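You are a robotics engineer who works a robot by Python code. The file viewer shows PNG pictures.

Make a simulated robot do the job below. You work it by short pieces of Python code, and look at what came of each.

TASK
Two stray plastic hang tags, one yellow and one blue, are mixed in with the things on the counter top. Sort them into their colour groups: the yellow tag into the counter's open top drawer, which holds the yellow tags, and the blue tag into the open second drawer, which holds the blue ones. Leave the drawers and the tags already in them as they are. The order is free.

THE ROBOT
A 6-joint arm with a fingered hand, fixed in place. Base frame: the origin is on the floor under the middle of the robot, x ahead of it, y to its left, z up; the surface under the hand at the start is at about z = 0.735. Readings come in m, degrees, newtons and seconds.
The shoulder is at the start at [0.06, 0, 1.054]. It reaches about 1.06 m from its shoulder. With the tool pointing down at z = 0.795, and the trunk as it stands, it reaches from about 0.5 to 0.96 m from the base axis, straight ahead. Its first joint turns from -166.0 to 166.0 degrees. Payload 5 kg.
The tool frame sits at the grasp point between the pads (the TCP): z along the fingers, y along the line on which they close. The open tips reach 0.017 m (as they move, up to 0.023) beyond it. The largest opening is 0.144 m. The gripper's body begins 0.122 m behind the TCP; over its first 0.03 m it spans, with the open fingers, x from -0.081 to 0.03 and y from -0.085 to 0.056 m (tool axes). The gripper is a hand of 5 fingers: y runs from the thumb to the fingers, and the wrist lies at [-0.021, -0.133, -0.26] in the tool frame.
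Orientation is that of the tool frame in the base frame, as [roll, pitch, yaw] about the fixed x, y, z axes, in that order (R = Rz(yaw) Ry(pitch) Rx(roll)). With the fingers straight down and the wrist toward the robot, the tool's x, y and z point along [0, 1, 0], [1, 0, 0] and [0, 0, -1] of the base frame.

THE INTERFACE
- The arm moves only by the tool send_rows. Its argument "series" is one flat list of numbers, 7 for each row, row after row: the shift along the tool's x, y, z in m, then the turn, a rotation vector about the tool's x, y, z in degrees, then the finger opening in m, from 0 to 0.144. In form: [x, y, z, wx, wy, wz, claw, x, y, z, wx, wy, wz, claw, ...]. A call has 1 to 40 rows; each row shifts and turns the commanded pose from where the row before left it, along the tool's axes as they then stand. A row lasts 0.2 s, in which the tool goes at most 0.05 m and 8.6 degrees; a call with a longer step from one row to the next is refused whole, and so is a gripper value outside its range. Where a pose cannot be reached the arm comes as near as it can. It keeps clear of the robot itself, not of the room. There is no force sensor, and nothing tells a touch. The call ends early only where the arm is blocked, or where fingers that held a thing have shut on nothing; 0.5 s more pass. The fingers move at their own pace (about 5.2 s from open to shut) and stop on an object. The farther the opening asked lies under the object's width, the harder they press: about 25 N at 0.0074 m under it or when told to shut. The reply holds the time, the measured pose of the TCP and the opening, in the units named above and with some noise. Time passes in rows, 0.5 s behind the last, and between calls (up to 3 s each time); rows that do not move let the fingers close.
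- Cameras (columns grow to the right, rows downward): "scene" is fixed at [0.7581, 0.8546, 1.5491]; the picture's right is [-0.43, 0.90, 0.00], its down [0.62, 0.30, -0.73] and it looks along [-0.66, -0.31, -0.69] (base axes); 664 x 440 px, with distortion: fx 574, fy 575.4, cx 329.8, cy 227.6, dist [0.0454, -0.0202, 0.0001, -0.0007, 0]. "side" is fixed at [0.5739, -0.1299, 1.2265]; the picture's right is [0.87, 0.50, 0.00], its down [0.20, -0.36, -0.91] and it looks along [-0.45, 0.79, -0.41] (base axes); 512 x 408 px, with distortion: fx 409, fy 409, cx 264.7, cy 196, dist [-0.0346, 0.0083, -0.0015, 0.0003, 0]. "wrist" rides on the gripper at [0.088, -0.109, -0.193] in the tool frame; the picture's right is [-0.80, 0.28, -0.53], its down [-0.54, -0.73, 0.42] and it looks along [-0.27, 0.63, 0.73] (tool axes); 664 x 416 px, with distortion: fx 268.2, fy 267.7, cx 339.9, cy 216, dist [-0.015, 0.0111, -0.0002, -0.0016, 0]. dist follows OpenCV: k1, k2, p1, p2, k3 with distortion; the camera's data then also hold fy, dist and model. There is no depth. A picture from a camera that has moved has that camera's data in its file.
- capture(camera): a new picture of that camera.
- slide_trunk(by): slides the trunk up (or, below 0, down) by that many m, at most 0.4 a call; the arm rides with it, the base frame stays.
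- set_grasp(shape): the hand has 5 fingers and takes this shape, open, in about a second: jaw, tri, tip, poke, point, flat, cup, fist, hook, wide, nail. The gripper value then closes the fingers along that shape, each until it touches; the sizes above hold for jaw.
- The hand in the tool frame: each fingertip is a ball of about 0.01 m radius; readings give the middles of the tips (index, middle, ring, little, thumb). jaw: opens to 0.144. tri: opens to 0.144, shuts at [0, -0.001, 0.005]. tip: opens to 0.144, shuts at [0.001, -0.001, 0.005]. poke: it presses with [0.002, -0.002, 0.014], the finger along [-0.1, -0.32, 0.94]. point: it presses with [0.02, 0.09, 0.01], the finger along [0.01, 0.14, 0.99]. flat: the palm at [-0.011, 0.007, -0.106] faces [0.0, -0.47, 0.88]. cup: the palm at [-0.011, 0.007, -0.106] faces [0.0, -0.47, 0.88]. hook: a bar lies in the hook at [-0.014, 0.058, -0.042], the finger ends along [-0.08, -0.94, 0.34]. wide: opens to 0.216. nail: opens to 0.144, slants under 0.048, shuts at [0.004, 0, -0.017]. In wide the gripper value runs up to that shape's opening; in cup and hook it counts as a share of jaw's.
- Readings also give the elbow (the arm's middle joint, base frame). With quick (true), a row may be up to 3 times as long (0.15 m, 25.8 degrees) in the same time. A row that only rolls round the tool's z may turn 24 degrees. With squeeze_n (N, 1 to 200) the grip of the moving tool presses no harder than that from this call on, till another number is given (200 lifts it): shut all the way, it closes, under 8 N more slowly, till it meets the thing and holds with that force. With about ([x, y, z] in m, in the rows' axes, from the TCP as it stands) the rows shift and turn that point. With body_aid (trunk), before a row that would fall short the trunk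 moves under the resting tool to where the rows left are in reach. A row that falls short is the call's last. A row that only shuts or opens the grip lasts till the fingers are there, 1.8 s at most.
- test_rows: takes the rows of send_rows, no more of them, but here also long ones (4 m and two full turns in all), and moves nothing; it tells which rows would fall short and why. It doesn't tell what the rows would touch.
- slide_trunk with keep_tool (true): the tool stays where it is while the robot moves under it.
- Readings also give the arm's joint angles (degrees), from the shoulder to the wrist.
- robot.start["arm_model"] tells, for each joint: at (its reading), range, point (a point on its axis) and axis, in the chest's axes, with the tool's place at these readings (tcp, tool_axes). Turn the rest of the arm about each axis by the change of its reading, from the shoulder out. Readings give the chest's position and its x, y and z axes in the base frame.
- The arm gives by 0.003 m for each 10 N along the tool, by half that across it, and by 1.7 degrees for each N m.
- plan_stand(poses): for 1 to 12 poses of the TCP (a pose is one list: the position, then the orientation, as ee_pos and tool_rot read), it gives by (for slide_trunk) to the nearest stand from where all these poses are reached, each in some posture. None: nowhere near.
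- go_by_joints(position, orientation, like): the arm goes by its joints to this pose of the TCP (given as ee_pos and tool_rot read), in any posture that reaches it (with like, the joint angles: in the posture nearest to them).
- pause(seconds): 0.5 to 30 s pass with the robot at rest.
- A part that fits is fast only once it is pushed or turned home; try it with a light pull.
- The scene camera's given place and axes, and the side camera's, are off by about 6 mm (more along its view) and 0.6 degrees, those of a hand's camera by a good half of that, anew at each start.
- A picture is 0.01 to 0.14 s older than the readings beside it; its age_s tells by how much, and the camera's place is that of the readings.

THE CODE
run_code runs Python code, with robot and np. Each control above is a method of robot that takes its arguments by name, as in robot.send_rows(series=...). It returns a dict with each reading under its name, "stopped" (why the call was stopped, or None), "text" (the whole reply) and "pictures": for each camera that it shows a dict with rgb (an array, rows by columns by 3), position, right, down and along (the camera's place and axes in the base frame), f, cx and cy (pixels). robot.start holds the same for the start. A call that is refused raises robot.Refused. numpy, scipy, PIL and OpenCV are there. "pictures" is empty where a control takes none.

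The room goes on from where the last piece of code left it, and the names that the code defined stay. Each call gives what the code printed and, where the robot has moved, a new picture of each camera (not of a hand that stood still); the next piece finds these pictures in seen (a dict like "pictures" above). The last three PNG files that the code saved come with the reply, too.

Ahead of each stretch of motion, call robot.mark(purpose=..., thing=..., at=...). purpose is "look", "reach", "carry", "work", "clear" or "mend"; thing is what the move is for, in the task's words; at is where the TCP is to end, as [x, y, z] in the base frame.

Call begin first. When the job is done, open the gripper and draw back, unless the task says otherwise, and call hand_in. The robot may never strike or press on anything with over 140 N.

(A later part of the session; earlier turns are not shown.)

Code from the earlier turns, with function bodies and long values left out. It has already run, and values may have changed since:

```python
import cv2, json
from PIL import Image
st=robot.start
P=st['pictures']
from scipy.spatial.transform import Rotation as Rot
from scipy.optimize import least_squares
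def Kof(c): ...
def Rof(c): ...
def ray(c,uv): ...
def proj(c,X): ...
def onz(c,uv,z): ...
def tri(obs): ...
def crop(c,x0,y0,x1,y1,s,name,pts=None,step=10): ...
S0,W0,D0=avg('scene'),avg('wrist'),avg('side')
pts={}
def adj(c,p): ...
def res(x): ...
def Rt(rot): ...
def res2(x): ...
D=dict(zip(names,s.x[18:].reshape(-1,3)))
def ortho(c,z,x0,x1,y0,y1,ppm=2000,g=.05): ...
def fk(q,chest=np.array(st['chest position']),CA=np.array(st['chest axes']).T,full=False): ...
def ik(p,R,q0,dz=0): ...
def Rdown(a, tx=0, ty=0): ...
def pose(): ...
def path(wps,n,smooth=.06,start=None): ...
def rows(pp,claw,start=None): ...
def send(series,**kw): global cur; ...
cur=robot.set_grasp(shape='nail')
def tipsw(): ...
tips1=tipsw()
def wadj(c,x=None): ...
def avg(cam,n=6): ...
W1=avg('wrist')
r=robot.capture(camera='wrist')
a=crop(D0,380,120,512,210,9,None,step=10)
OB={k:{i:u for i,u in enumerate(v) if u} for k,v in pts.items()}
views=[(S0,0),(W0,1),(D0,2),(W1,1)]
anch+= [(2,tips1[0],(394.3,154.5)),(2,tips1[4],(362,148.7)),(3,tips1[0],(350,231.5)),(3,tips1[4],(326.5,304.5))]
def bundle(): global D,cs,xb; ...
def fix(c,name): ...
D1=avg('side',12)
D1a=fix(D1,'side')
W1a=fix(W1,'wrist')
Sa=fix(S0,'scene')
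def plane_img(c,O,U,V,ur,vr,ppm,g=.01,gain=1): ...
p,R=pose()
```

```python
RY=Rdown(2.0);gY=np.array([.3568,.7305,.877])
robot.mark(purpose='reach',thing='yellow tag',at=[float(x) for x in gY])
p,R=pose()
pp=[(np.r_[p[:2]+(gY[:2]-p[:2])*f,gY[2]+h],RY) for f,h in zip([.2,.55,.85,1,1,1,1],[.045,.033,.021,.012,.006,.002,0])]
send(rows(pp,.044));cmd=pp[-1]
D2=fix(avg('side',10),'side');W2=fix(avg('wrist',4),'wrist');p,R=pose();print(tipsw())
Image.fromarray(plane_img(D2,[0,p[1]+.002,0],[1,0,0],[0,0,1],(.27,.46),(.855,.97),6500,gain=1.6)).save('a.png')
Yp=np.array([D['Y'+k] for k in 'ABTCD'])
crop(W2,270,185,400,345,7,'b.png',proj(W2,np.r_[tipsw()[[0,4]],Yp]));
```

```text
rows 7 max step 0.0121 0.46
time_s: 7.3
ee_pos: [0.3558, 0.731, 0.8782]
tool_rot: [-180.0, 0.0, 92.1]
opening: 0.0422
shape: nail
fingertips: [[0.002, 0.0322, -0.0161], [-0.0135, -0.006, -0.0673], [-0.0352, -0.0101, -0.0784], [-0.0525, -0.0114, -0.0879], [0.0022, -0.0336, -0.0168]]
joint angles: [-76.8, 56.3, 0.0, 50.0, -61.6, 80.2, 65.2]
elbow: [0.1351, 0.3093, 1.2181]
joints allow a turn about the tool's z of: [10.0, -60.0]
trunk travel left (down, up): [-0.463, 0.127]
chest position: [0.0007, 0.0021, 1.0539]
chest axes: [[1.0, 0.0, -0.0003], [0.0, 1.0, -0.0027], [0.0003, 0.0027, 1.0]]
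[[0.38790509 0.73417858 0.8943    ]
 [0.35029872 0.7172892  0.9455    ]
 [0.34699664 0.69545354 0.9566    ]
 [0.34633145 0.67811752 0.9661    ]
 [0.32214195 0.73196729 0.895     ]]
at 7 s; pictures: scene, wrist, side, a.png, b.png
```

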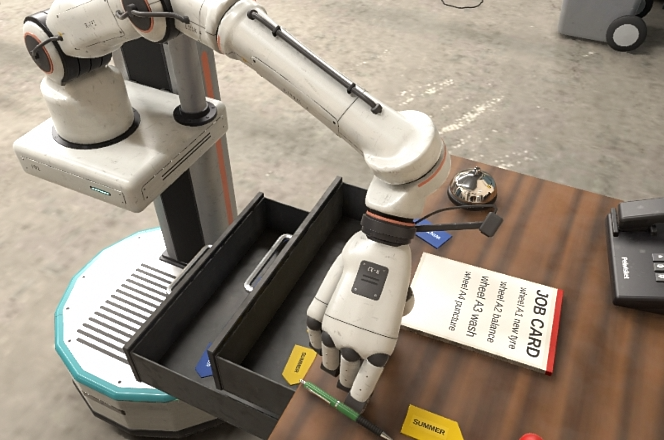

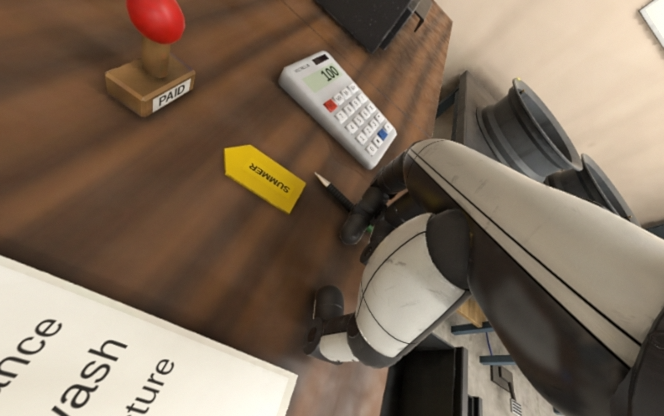

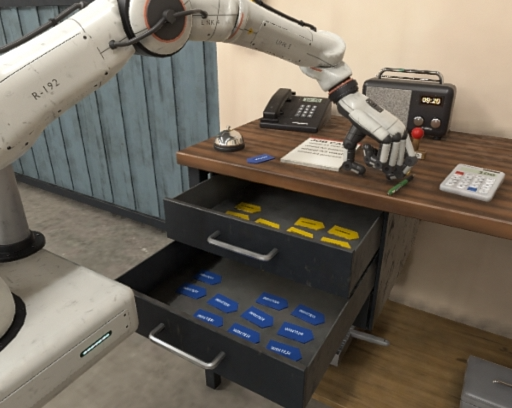

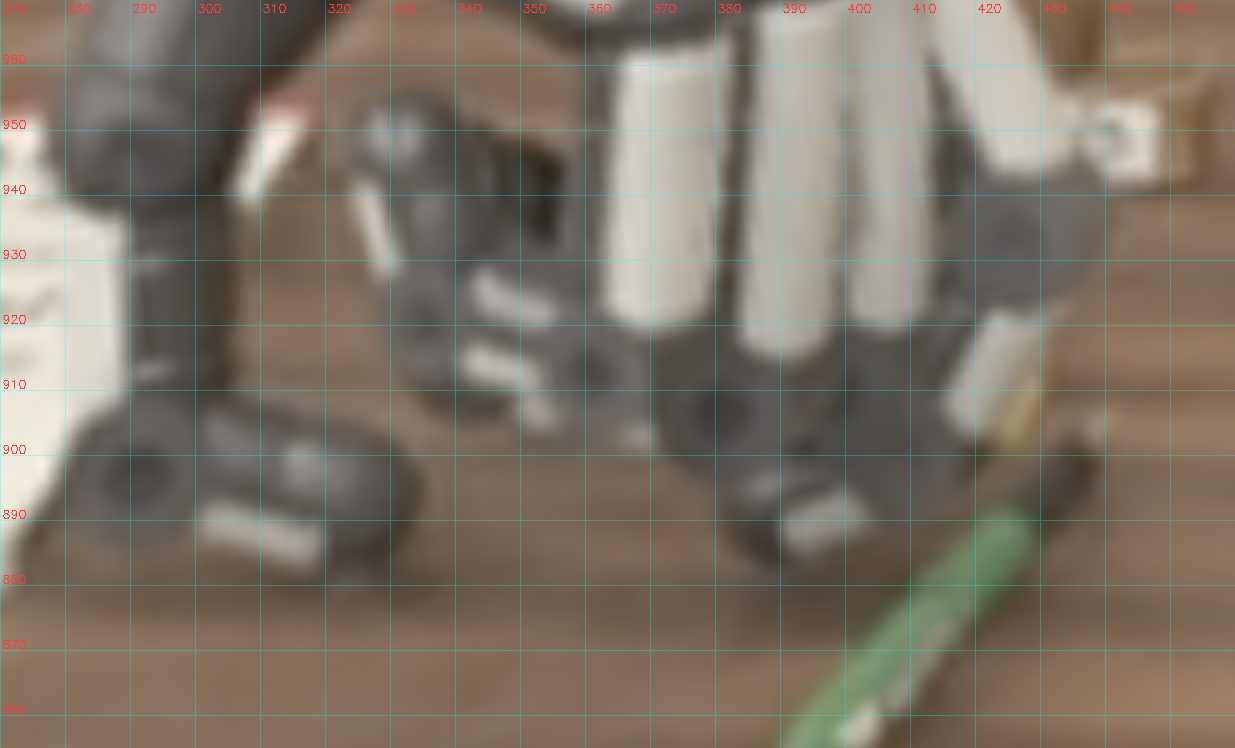

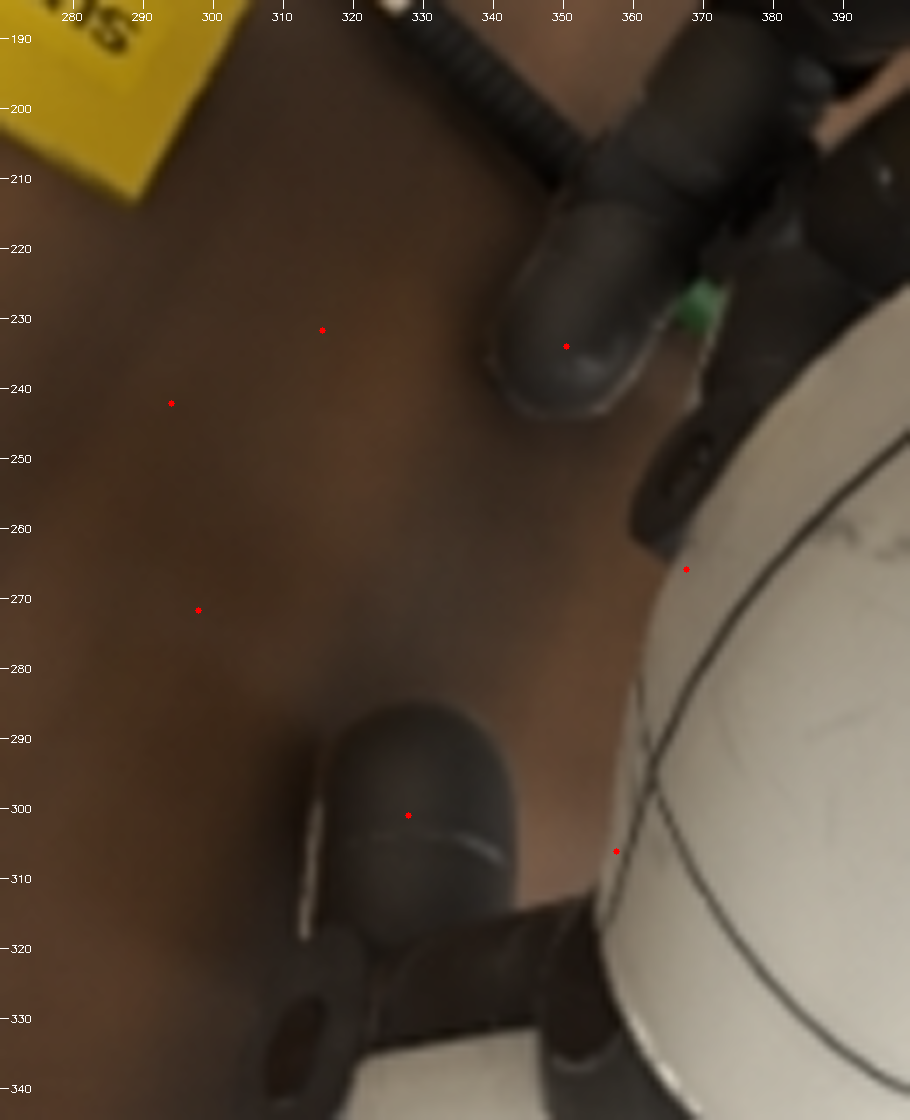

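```python
S2r,W2r,D2r=avg('scene',6),avg('wrist',6),avg('side',6)
S2,W2,D2=fix(S2r,'scene'),fix(W2r,'wrist'),fix(D2r,'side')
a=crop(W2,210,130,330,225,9,'a.png');b=crop(S2,380,385,480,440,10,'b.png')
Image.fromarray(np.hstack([plane_img(c,[0,0,.8824],[1,0,0],[0,1,0],(.32,.48),(.74,.94),4000) for c in (S2,W2)])).save('c.png')
```

```text
at 7 s; pictures: a.png, b.png, c.png
```

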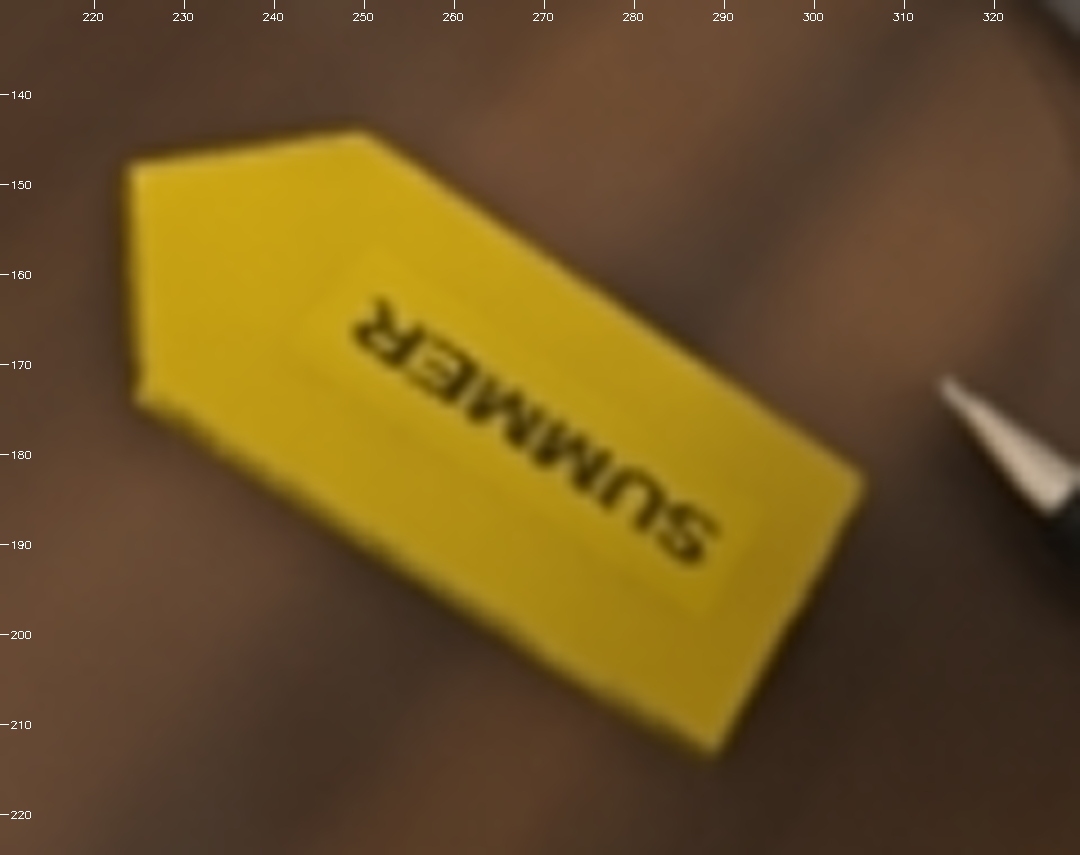

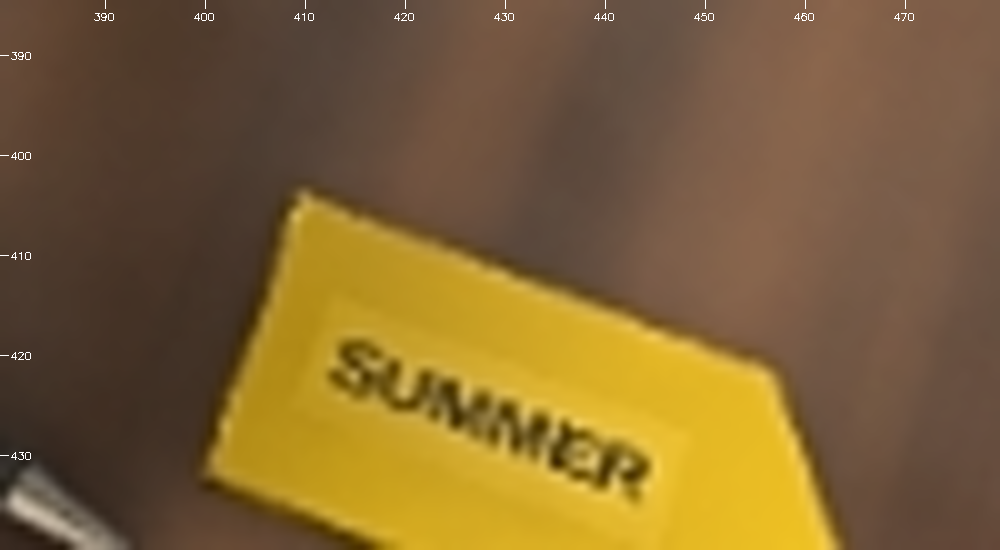

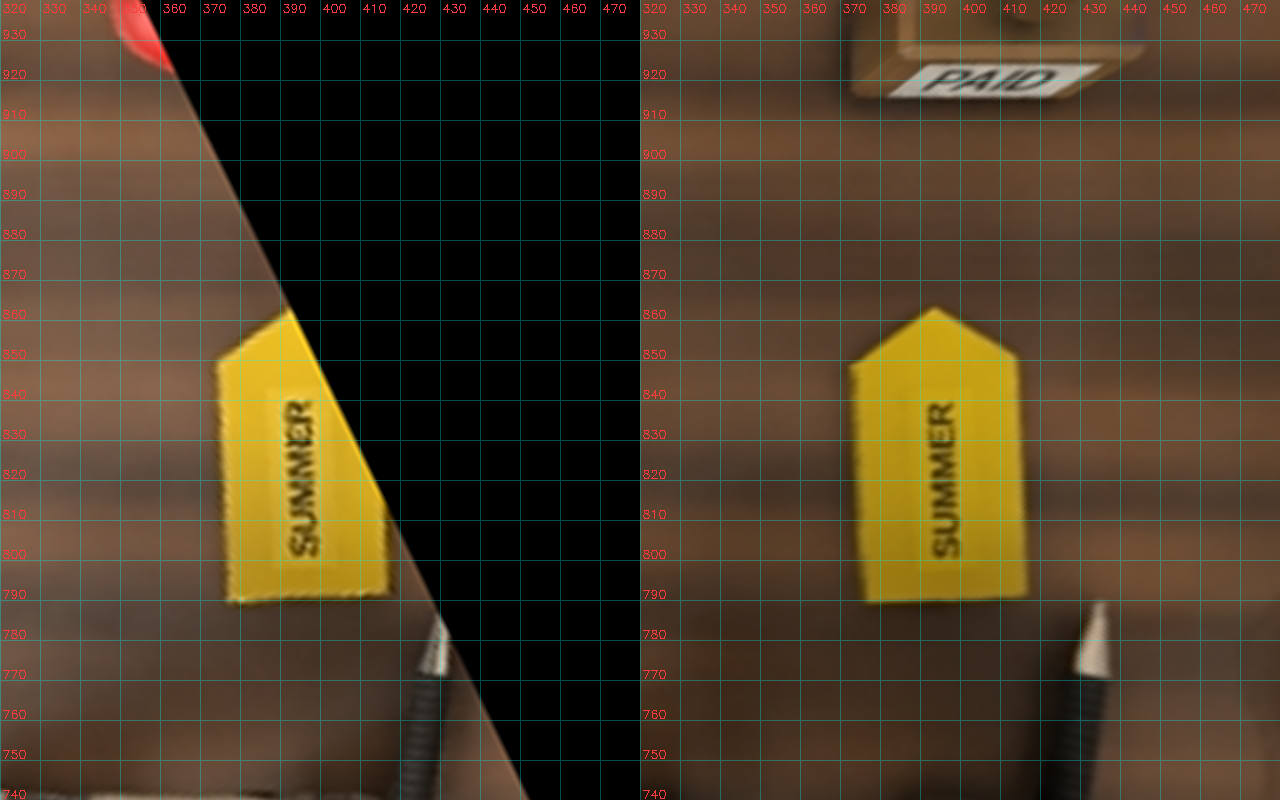

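```python
cY=np.array([.3955,.8225,.8925]);mid=np.array([.0025,-.0007,-.0165])
for th in (12,13,14,15,16,18):
    Rg=Rdown(2.8,0,th);g=cY-Rg@mid
    q,e=ik(g,Rg,cur['joint angles']);q2,e2=ik(g+[0,0,.03],Rg,cur['joint angles'])
    print(th,Rg[:,2].round(2),g.round(4),q.round(1),round(e,4),q2[3].round(1),round(e2,4))
    print(robot.test_rows(series=rows([(g+[0,0,.03],Rg),(g,Rg)],.044))['text'])
```

```text
12 [-0.01  0.21 -0.98] [0.3962 0.8235 0.8758] [-74.5  78.5   0.   11.8 -57.   81.6  58.8] 0.0046 11.8 0.007
rows 2 max step 0.1047 12.02
would fall short: row 1, 2 (row 1: the arm is stretched; short by 0.014 m and 1.0 degrees; the last pose is in reach with the trunk moved by 0.05 m; with body_aid the robot looks for a place from which the rows are in reach)
fingertips at the last pose, as now bent (base frame): [[0.429, 0.824, 0.891], [0.392, 0.797, 0.938], [0.389, 0.773, 0.944], [0.389, 0.754, 0.951], [0.364, 0.82, 0.892]]
13 [-0.01  0.22 -0.97] [0.3961 0.8238 0.8759] [-74.4  78.5   0.   11.7 -56.6  81.   59.4] 0.0017 11.8 0.0041
rows 2 max step 0.1049 13.02
would fall short: row 1 (row 1: the arm is stretched; short by 0.007 m and 1.0 degrees; another posture of the arm reaches the last pose; with body_aid the robot looks for a place from which the rows are in reach)
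fingertips at the last pose, as now bent (base frame): [[0.429, 0.824, 0.891], [0.392, 0.796, 0.938], [0.389, 0.772, 0.944], [0.389, 0.753, 0.95], [0.364, 0.82, 0.892]]
14 [-0.01  0.24 -0.97] [0.3961 0.8241 0.8759] [-74.3  74.6   0.   19.2 -55.8  76.6  63.6] 0.0 11.8 0.0012
rows 2 max step 0.1052 14.02
every row is in reach
fingertips at the last pose, as now bent (base frame): [[0.429, 0.824, 0.891], [0.392, 0.795, 0.937], [0.389, 0.771, 0.943], [0.389, 0.752, 0.948], [0.364, 0.82, 0.892]]
15 [-0.01  0.26 -0.97] [0.3961 0.8244 0.8759] [-74.2  71.3   0.   25.5 -55.1  72.4  67.4] 0.0 20.7 0.0
rows 2 max step 0.1054 15.02
every row is in reach
fingertips at the last pose, as now bent (base frame): [[0.429, 0.824, 0.891], [0.392, 0.794, 0.937], [0.389, 0.77, 0.942], [0.389, 0.751, 0.947], [0.364, 0.82, 0.892]]
16 [-0.01  0.28 -0.96] [0.3961 0.8247 0.876 ] [-74.1  69.1   0.   29.8 -54.7  69.3  70.3] 0.0 26.4 0.0
rows 2 max step 0.1057 16.02
every row is in reach
fingertips at the last pose, as now bent (base frame): [[0.429, 0.824, 0.891], [0.392, 0.793, 0.936], [0.389, 0.769, 0.941], [0.389, 0.75, 0.946], [0.364, 0.82, 0.892]]
18 [-0.02  0.31 -0.95] [0.3961 0.8253 0.876 ] [-73.9  65.9   0.   36.1 -54.2  64.2  75.2] 0.0 33.8 0.0
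rows 2 max step 0.1062 18.01
every row is in reach
fingertips at the last pose, as now bent (base frame): [[0.429, 0.824, 0.891], [0.392, 0.792, 0.935], [0.39, 0.767, 0.939], [0.389, 0.748, 0.943], [0.364, 0.82, 0.892]]
at 7 s; pictures: scene, wrist, side
```

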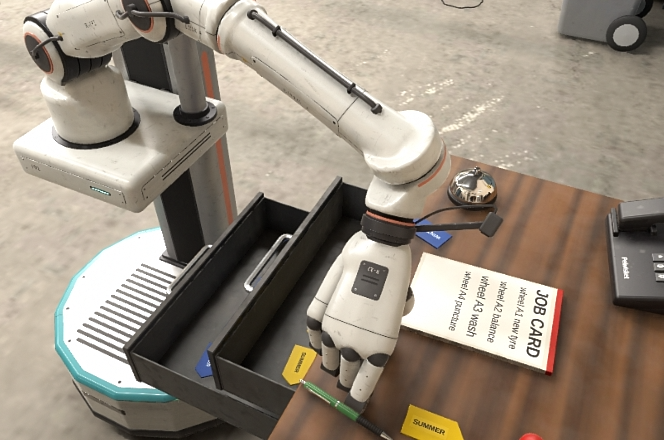

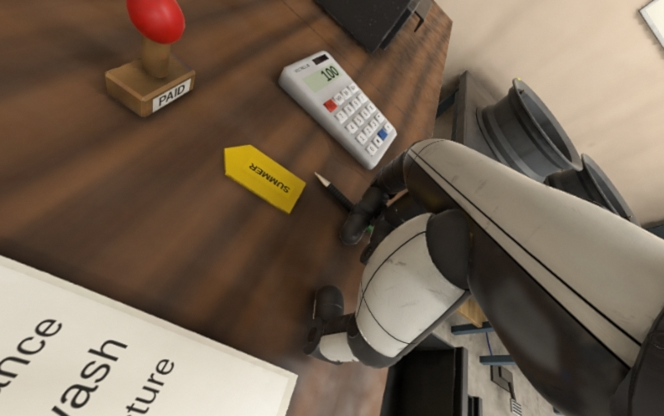

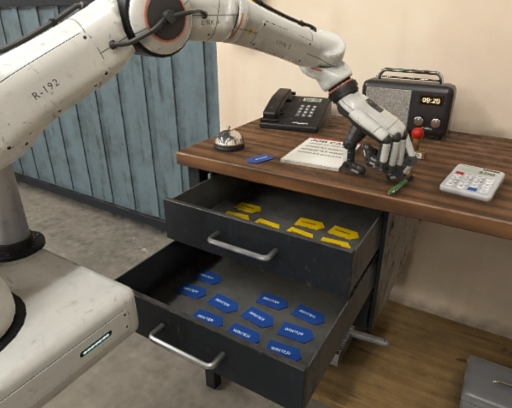

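```python
Rg=Rdown(2.8,0,15.5);g=cY-Rg@mid;p,R=pose()
pp=path([(p+[0,.01,.03],Rdown(2.2,0,3)),(g+[-.003,-.01,.033],Rg),(g+[0,0,.012],Rg),(g+[0,0,.001],Rg)],13,.02)
q=cur['joint angles']
for a,b in pp:
    q,e=ik(a,b,q);print(a.round(4),q.round(0),round(e,4))
ser=rows(pp,.044);t=robot.test_rows(series=ser)['text'];print(t)
if t.startswith('every'):
    robot.mark(purpose='mend',thing='yellow tag',at=[float(x) for x in g])
    send(ser);cmd=pp[-1];print(cmd[0],Rot.from_matrix(Rg).as_euler('xyz',degrees=True))
    D2=fix(avg('side',10),'side');W2=fix(avg('wrist',4),'wrist');p,R=pose();print(tipsw())
    Image.fromarray(plane_img(D2,[0,p[1]-.002,0],[1,0,0],[0,0,1],(.31,.50),(.855,.97),6500,gain=1.6)).save('a.png')
    Image.fromarray(plane_img(W2,[0,0,.8824],[1,0,0],[0,1,0],(.32,.48),(.76,.88),6000,gain=1.6)).save('b.png')
```

```text
[0.3558 0.7321 0.8815] [-77.  57.   0.  49. -62.  81.  65.] 0.0
[0.3558 0.7351 0.8906] [-77.  56.   0.  49. -61.  80.  65.] 0.0
[0.3563 0.74   0.9024] [-77.  56.   0.  48. -61.  80.  65.] 0.0
[0.3598 0.7488 0.908 ] [-77.  56.   0.  47. -60.  79.  66.] 0.0
[0.3656 0.7603 0.9084] [-76.  57.   0.  45. -59.  77.  66.] 0.0
[0.3715 0.772  0.9085] [-76.  58.   0.  43. -58.  76.  67.] 0.0
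[0.3775 0.7837 0.9086] [-75.  60.   0.  41. -57.  74.  68.] 0.0
[0.3834 0.7954 0.9087] [-75.  61.   0.  39. -56.  73.  69.] 0.0
[0.3892 0.8069 0.9085] [-74.  63.   0.  36. -56.  71.  69.] 0.0
[0.3935 0.8165 0.9029] [-74.  66.   0.  32. -55.  71.  69.] 0.0
[0.3955 0.8224 0.8906] [-74.  69.   0.  29. -55.  72.  68.] 0.0
[0.396  0.8242 0.8806] [-74.  70.   0.  28. -55.  71.  69.] 0.0
[0.3961 0.8245 0.8769] [-74.  70.   0.  28. -55.  71.  69.] 0.0
rows 13 max step 0.0138 1.99
every row is in reach
fingertips at the last pose, as now bent (base frame): [[0.428, 0.824, 0.892], [0.392, 0.794, 0.938], [0.389, 0.77, 0.942], [0.389, 0.751, 0.947], [0.364, 0.82, 0.893]]
time_s: 10.3
ee_pos: [0.398, 0.8254, 0.8761]
tool_rot: [-179.9, -15.1, 92.5]
opening: 0.0422
shape: nail
fingertips: [[0.002, 0.0322, -0.0161], [-0.0135, -0.006, -0.0673], [-0.0352, -0.0101, -0.0784], [-0.0525, -0.0114, -0.0879], [0.0022, -0.0336, -0.0168]]
joint angles: [-74.0, 69.0, 0.0, 29.1, -54.9, 70.9, 69.0]
elbow: [0.1517, 0.3336, 1.1431]
joints allow a turn about the tool's z of: [0.0, -40.0]
trunk travel left (down, up): [-0.463, 0.127]
chest position: [0.0008, 0.0022, 1.0539]
chest axes: [[1.0, 0.0, -0.0004], [0.0, 1.0, -0.0028], [0.0004, 0.0028, 1.0]]
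[0.39610145 0.82453216 0.876932  ] [180.  -15.5  92.8]
[[0.43029546 0.82455938 0.89211084]
 [0.39345645 0.79460397 0.93756951]
 [0.39041978 0.77060445 0.9426402 ]
 [0.38997412 0.75138867 0.94730764]
 [0.36456024 0.82167012 0.89294964]]
at 10 s; pictures: scene, wrist, side, a.png, b.png
```

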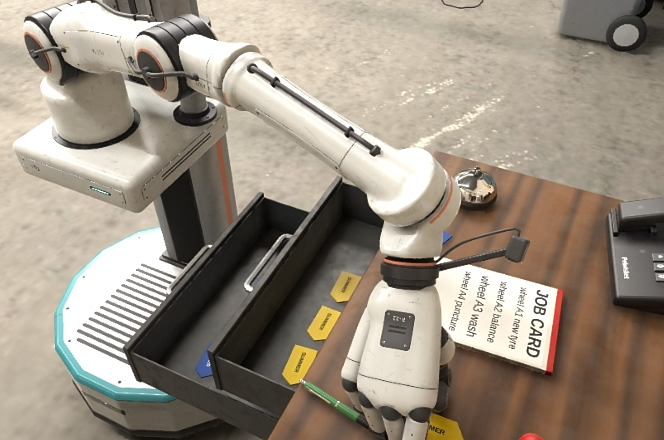

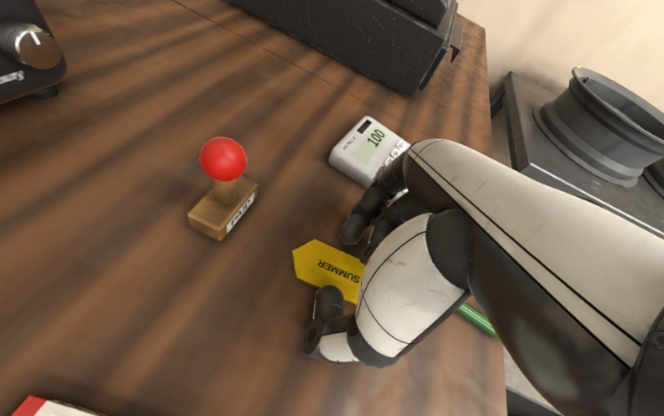

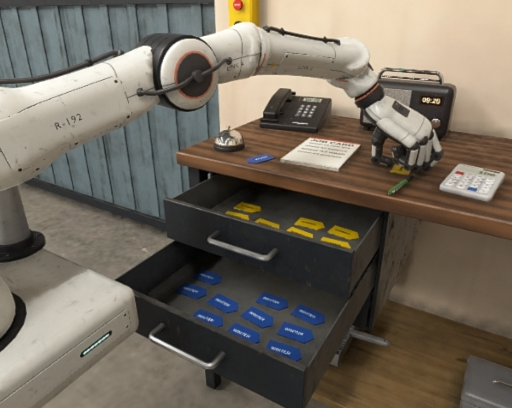

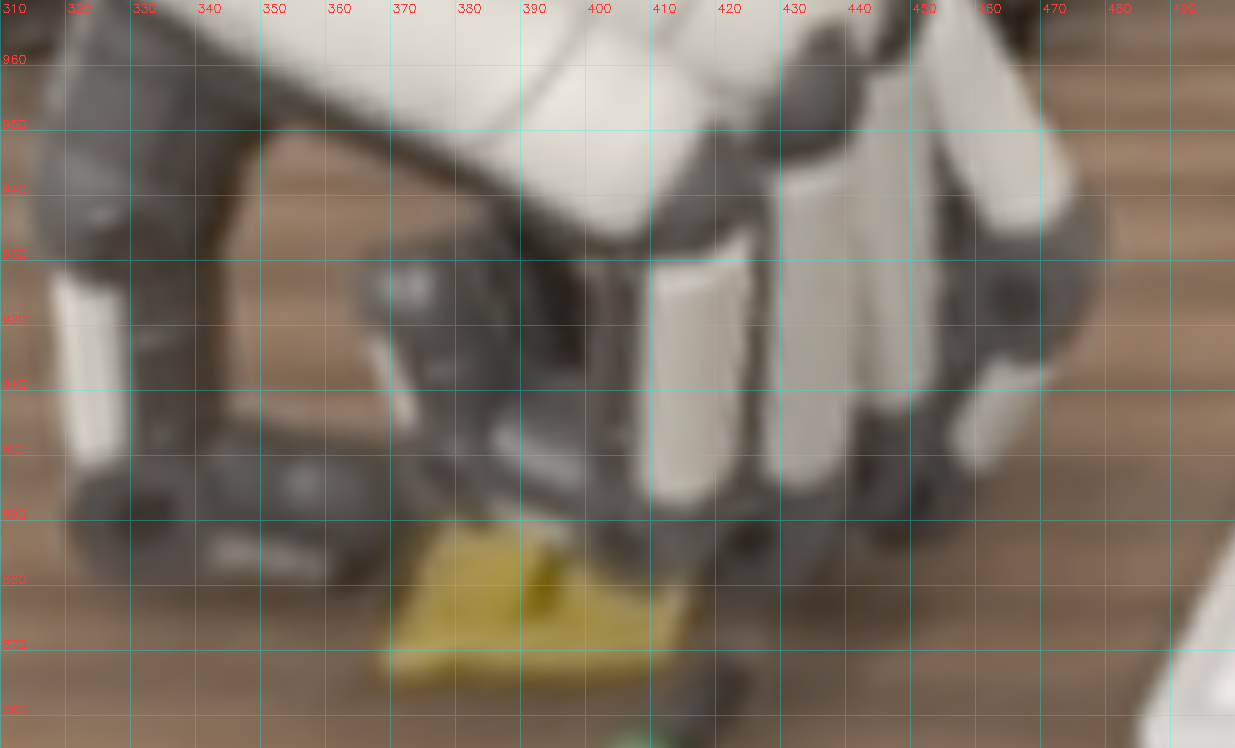

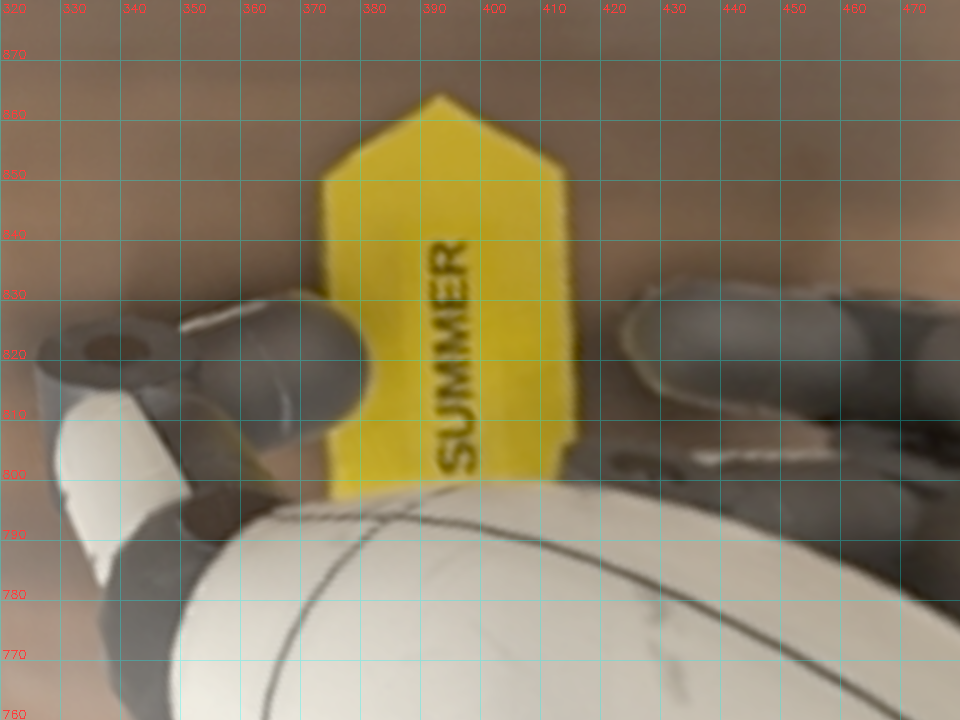

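```python
p,R=pose()
robot.mark(purpose='reach',thing='yellow tag',at=[float(x) for x in p+[-.0015,0,-.002]])
send(rows([(p+[-.0015,0,-.001],R),(p+[-.0015,0,-.002],R)],.044));print(tipsw())
```

```text
rows 2 max step 0.0018 0.0
time_s: 10.9
ee_pos: [0.3945, 0.8246, 0.8741]
tool_rot: [-179.9, -15.2, 92.5]
opening: 0.0421
shape: nail
fingertips: [[0.002, 0.0322, -0.0161], [-0.0135, -0.006, -0.0673], [-0.0352, -0.0101, -0.0784], [-0.0525, -0.0114, -0.0879], [0.0028, -0.0329, -0.0179]]
joint angles: [-74.2, 68.8, 0.0, 29.8, -55.0, 70.5, 69.6]
elbow: [0.1538, 0.3323, 1.1463]
joints allow a turn about the tool's z of: [0.0, -40.0]
trunk travel left (down, up): [-0.463, 0.127]
chest position: [0.0007, 0.0021, 1.054]
chest axes: [[1.0, 0.0, -0.0003], [0.0, 1.0, -0.0027], [0.0003, 0.0027, 1.0]]
[[0.42679668 0.82373146 0.89010689]
 [0.38996113 0.79369683 0.93551606]
 [0.38692484 0.76968851 0.94054513]
 [0.38647954 0.75046462 0.94517909]
 [0.36175008 0.82116201 0.89216331]]
at 11 s; pictures: scene, wrist, side
```

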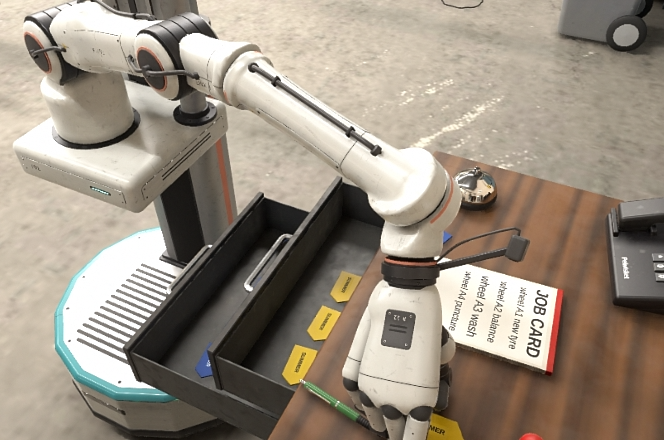

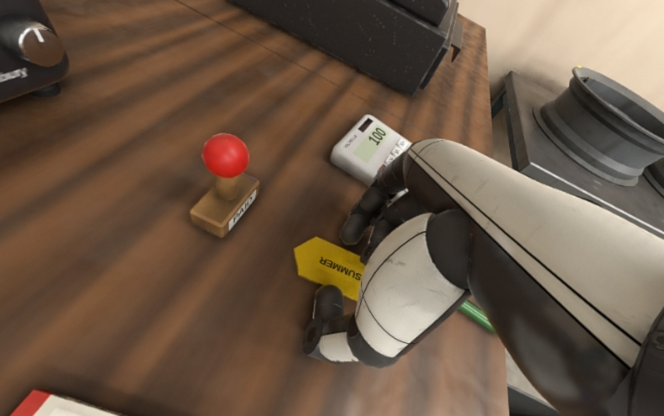

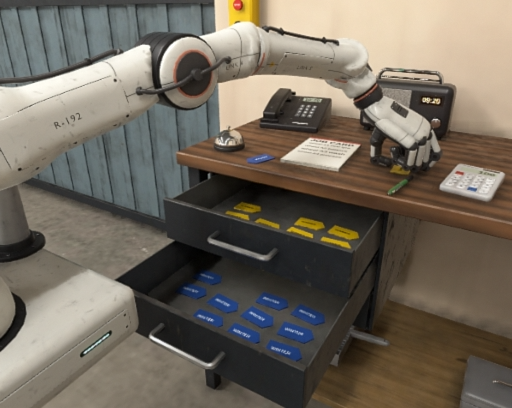

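```python
p,R=pose()
robot.mark(purpose='reach',thing='yellow tag',at=[float(x) for x in p+[0,0,-.0012]])
send(rows([(p+[0,0,-.0012],R)]*2,[.044,0]),squeeze_n=5);print(tipsw())
D2=fix(avg('side',10),'side');W2=fix(avg('wrist',4),'wrist');p,R=pose()
Image.fromarray(plane_img(D2,[0,p[1]-.002,0],[1,0,0],[0,0,1],(.31,.50),(.855,.97),6500,gain=1.6)).save('a.png')
Image.fromarray(plane_img(W2,[0,0,.8824],[1,0,0],[0,1,0],(.32,.48),(.76,.88),6000,gain=1.6)).save('b.png')
```

```text
rows 2 max step 0.0012 0.0
time_s: 12.4
ee_pos: [0.395, 0.8248, 0.8737]
tool_rot: [-180.0, -15.2, 92.6]
opening: 0.0324
shape: nail
fingertips: [[0.0034, 0.0248, -0.016], [-0.0134, -0.0052, -0.0761], [-0.0353, -0.0106, -0.0864], [-0.0516, -0.0102, -0.0944], [0.0029, -0.0285, -0.0178]]
joint angles: [-74.2, 69.0, 0.0, 29.5, -55.1, 70.5, 69.5]
elbow: [0.1553, 0.3317, 1.1423]
joints allow a turn about the tool's z of: [0.0, -40.0]
trunk travel left (down, up): [-0.463, 0.127]
chest position: [0.0007, 0.0019, 1.054]
chest axes: [[1.0, 0.0, -0.0003], [0.0, 1.0, -0.0026], [0.0003, 0.0026, 1.0]]
[[0.41981593 0.82501197 0.89003171]
 [0.39129706 0.79171415 0.94362442]
 [0.38698382 0.76765931 0.94782215]
 [0.38819211 0.74986853 0.9512686 ]
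 [0.3666141  0.82164066 0.89163764]]
at 12 s; pictures: scene, wrist, side, a.png, b.png
```

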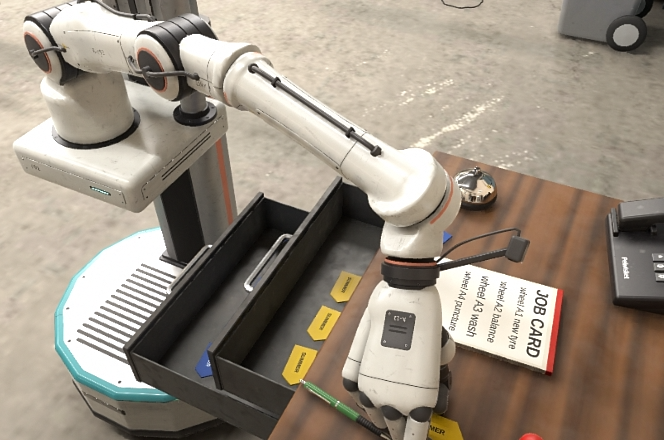

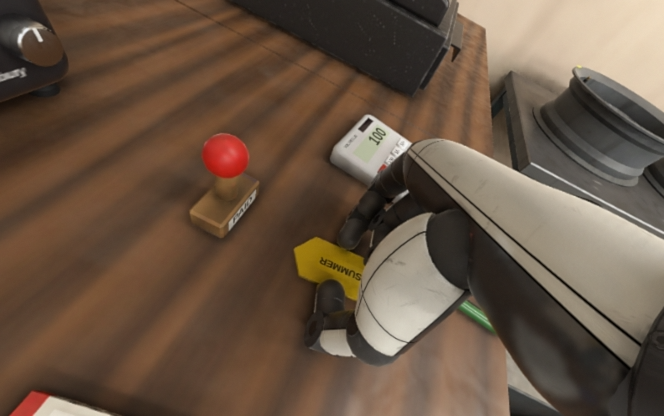

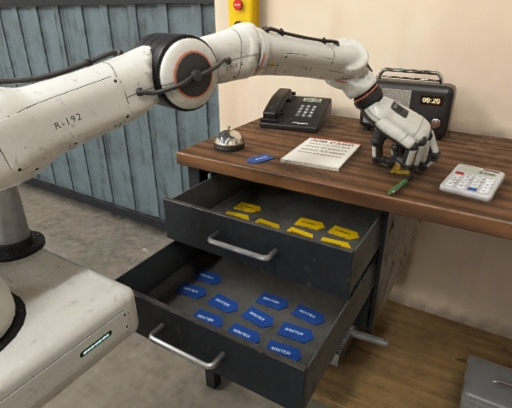

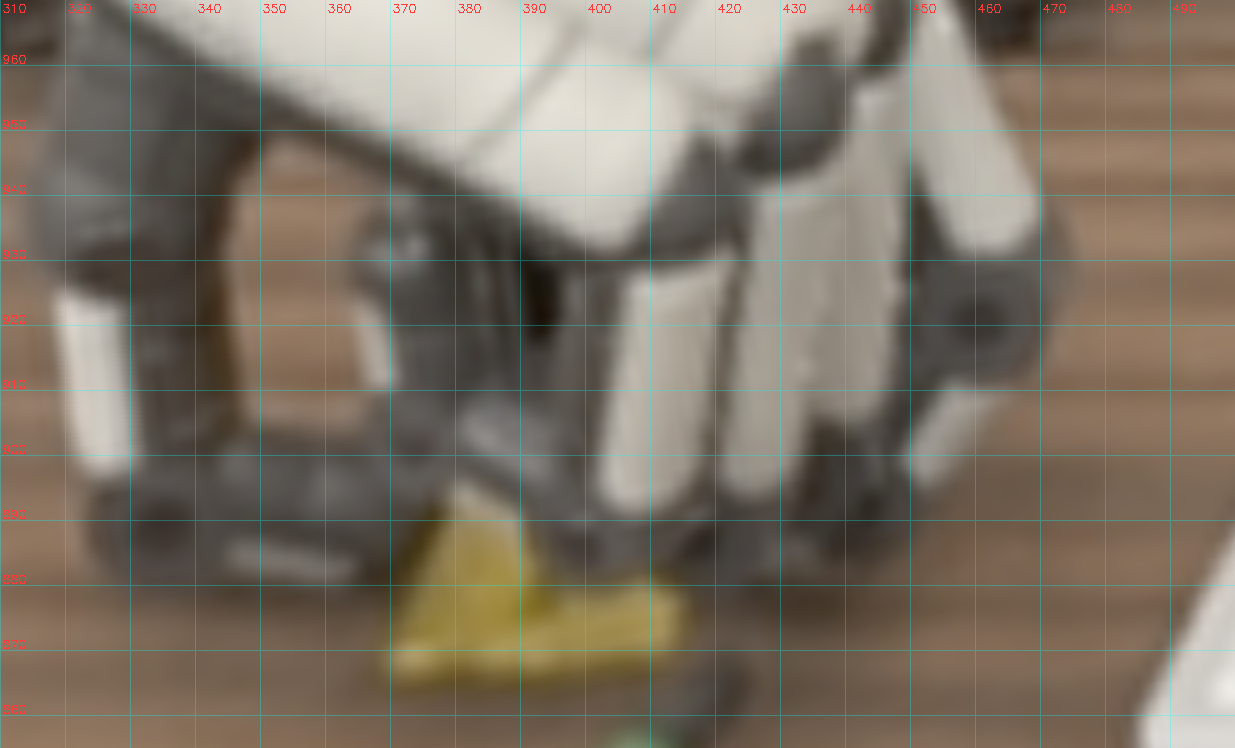

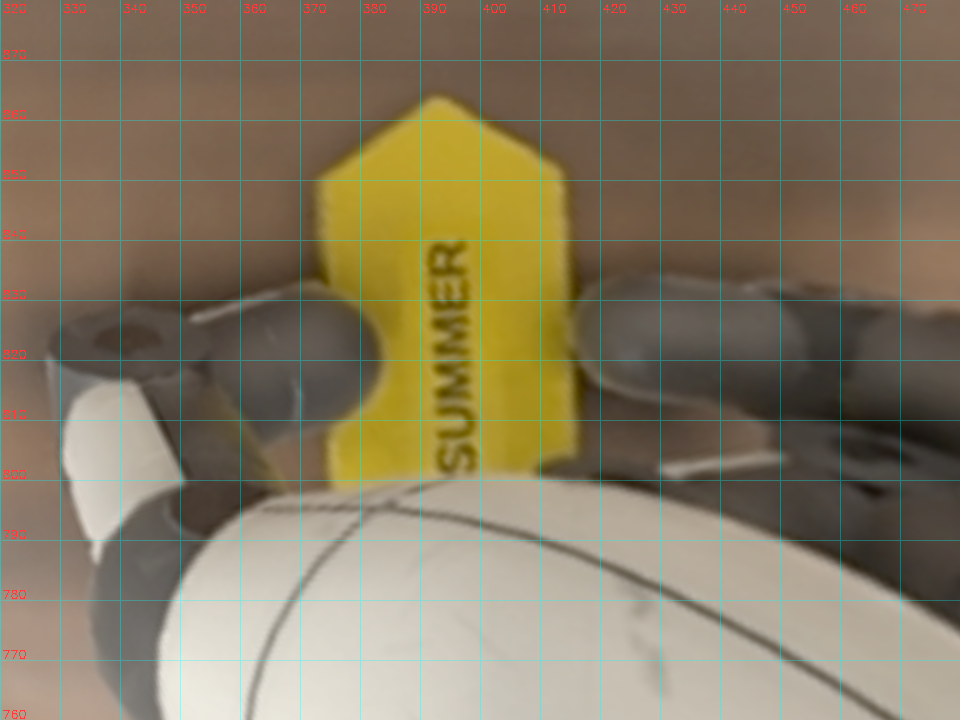

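```python
p,R=pose()
robot.mark(purpose='carry',thing='yellow tag',at=[.042,.578,.735])
send(rows([(p+[0,-dy,h],R) for h,dy in ((.004,0),(.012,0),(.02,0),(.028,.001),(.036,.003))],0));print(tipsw())
D3=fix(avg('side',10),'side');W3=fix(avg('wrist',4),'wrist');p,R=pose()
Image.fromarray(plane_img(D3,[0,p[1]-.002,0],[1,0,0],[0,0,1],(.31,.50),(.875,.99),6500,gain=1.6)).save('a.png')
Image.fromarray(np.hstack([crop(c,280,205,380,335,6,None) for c in (W2,W3)])).save('b.png')
```

```text
rows 5 max step 0.0082 0.0
time_s: 13.8
ee_pos: [0.3957, 0.8207, 0.908]
tool_rot: [-179.9, -15.2, 92.5]
opening: 0.0315
shape: nail
fingertips: [[0.0034, 0.0248, -0.016], [-0.0132, -0.0048, -0.0761], [-0.0345, -0.0082, -0.0867], [-0.052, -0.0104, -0.0956], [0.0029, -0.0285, -0.0178]]
joint angles: [-74.1, 66.5, 0.0, 29.3, -55.0, 73.2, 66.8]
elbow: [0.1559, 0.3277, 1.1592]
joints allow a turn about the tool's z of: [0.0, -50.0]
trunk travel left (down, up): [-0.463, 0.127]
chest position: [0.0008, 0.0021, 1.0539]
chest axes: [[1.0, 0.0, -0.0004], [0.0, 1.0, -0.0027], [0.0004, 0.0027, 1.0]]
[[0.42054363 0.82088122 0.92428991]
 [0.39246332 0.78783456 0.97798483]
 [0.39010293 0.76437366 0.98263509]
 [0.38875901 0.7450744  0.98663912]
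 [0.36734027 0.81757854 0.92598562]]
at 14 s; pictures: scene, wrist, side, a.png, b.png
```

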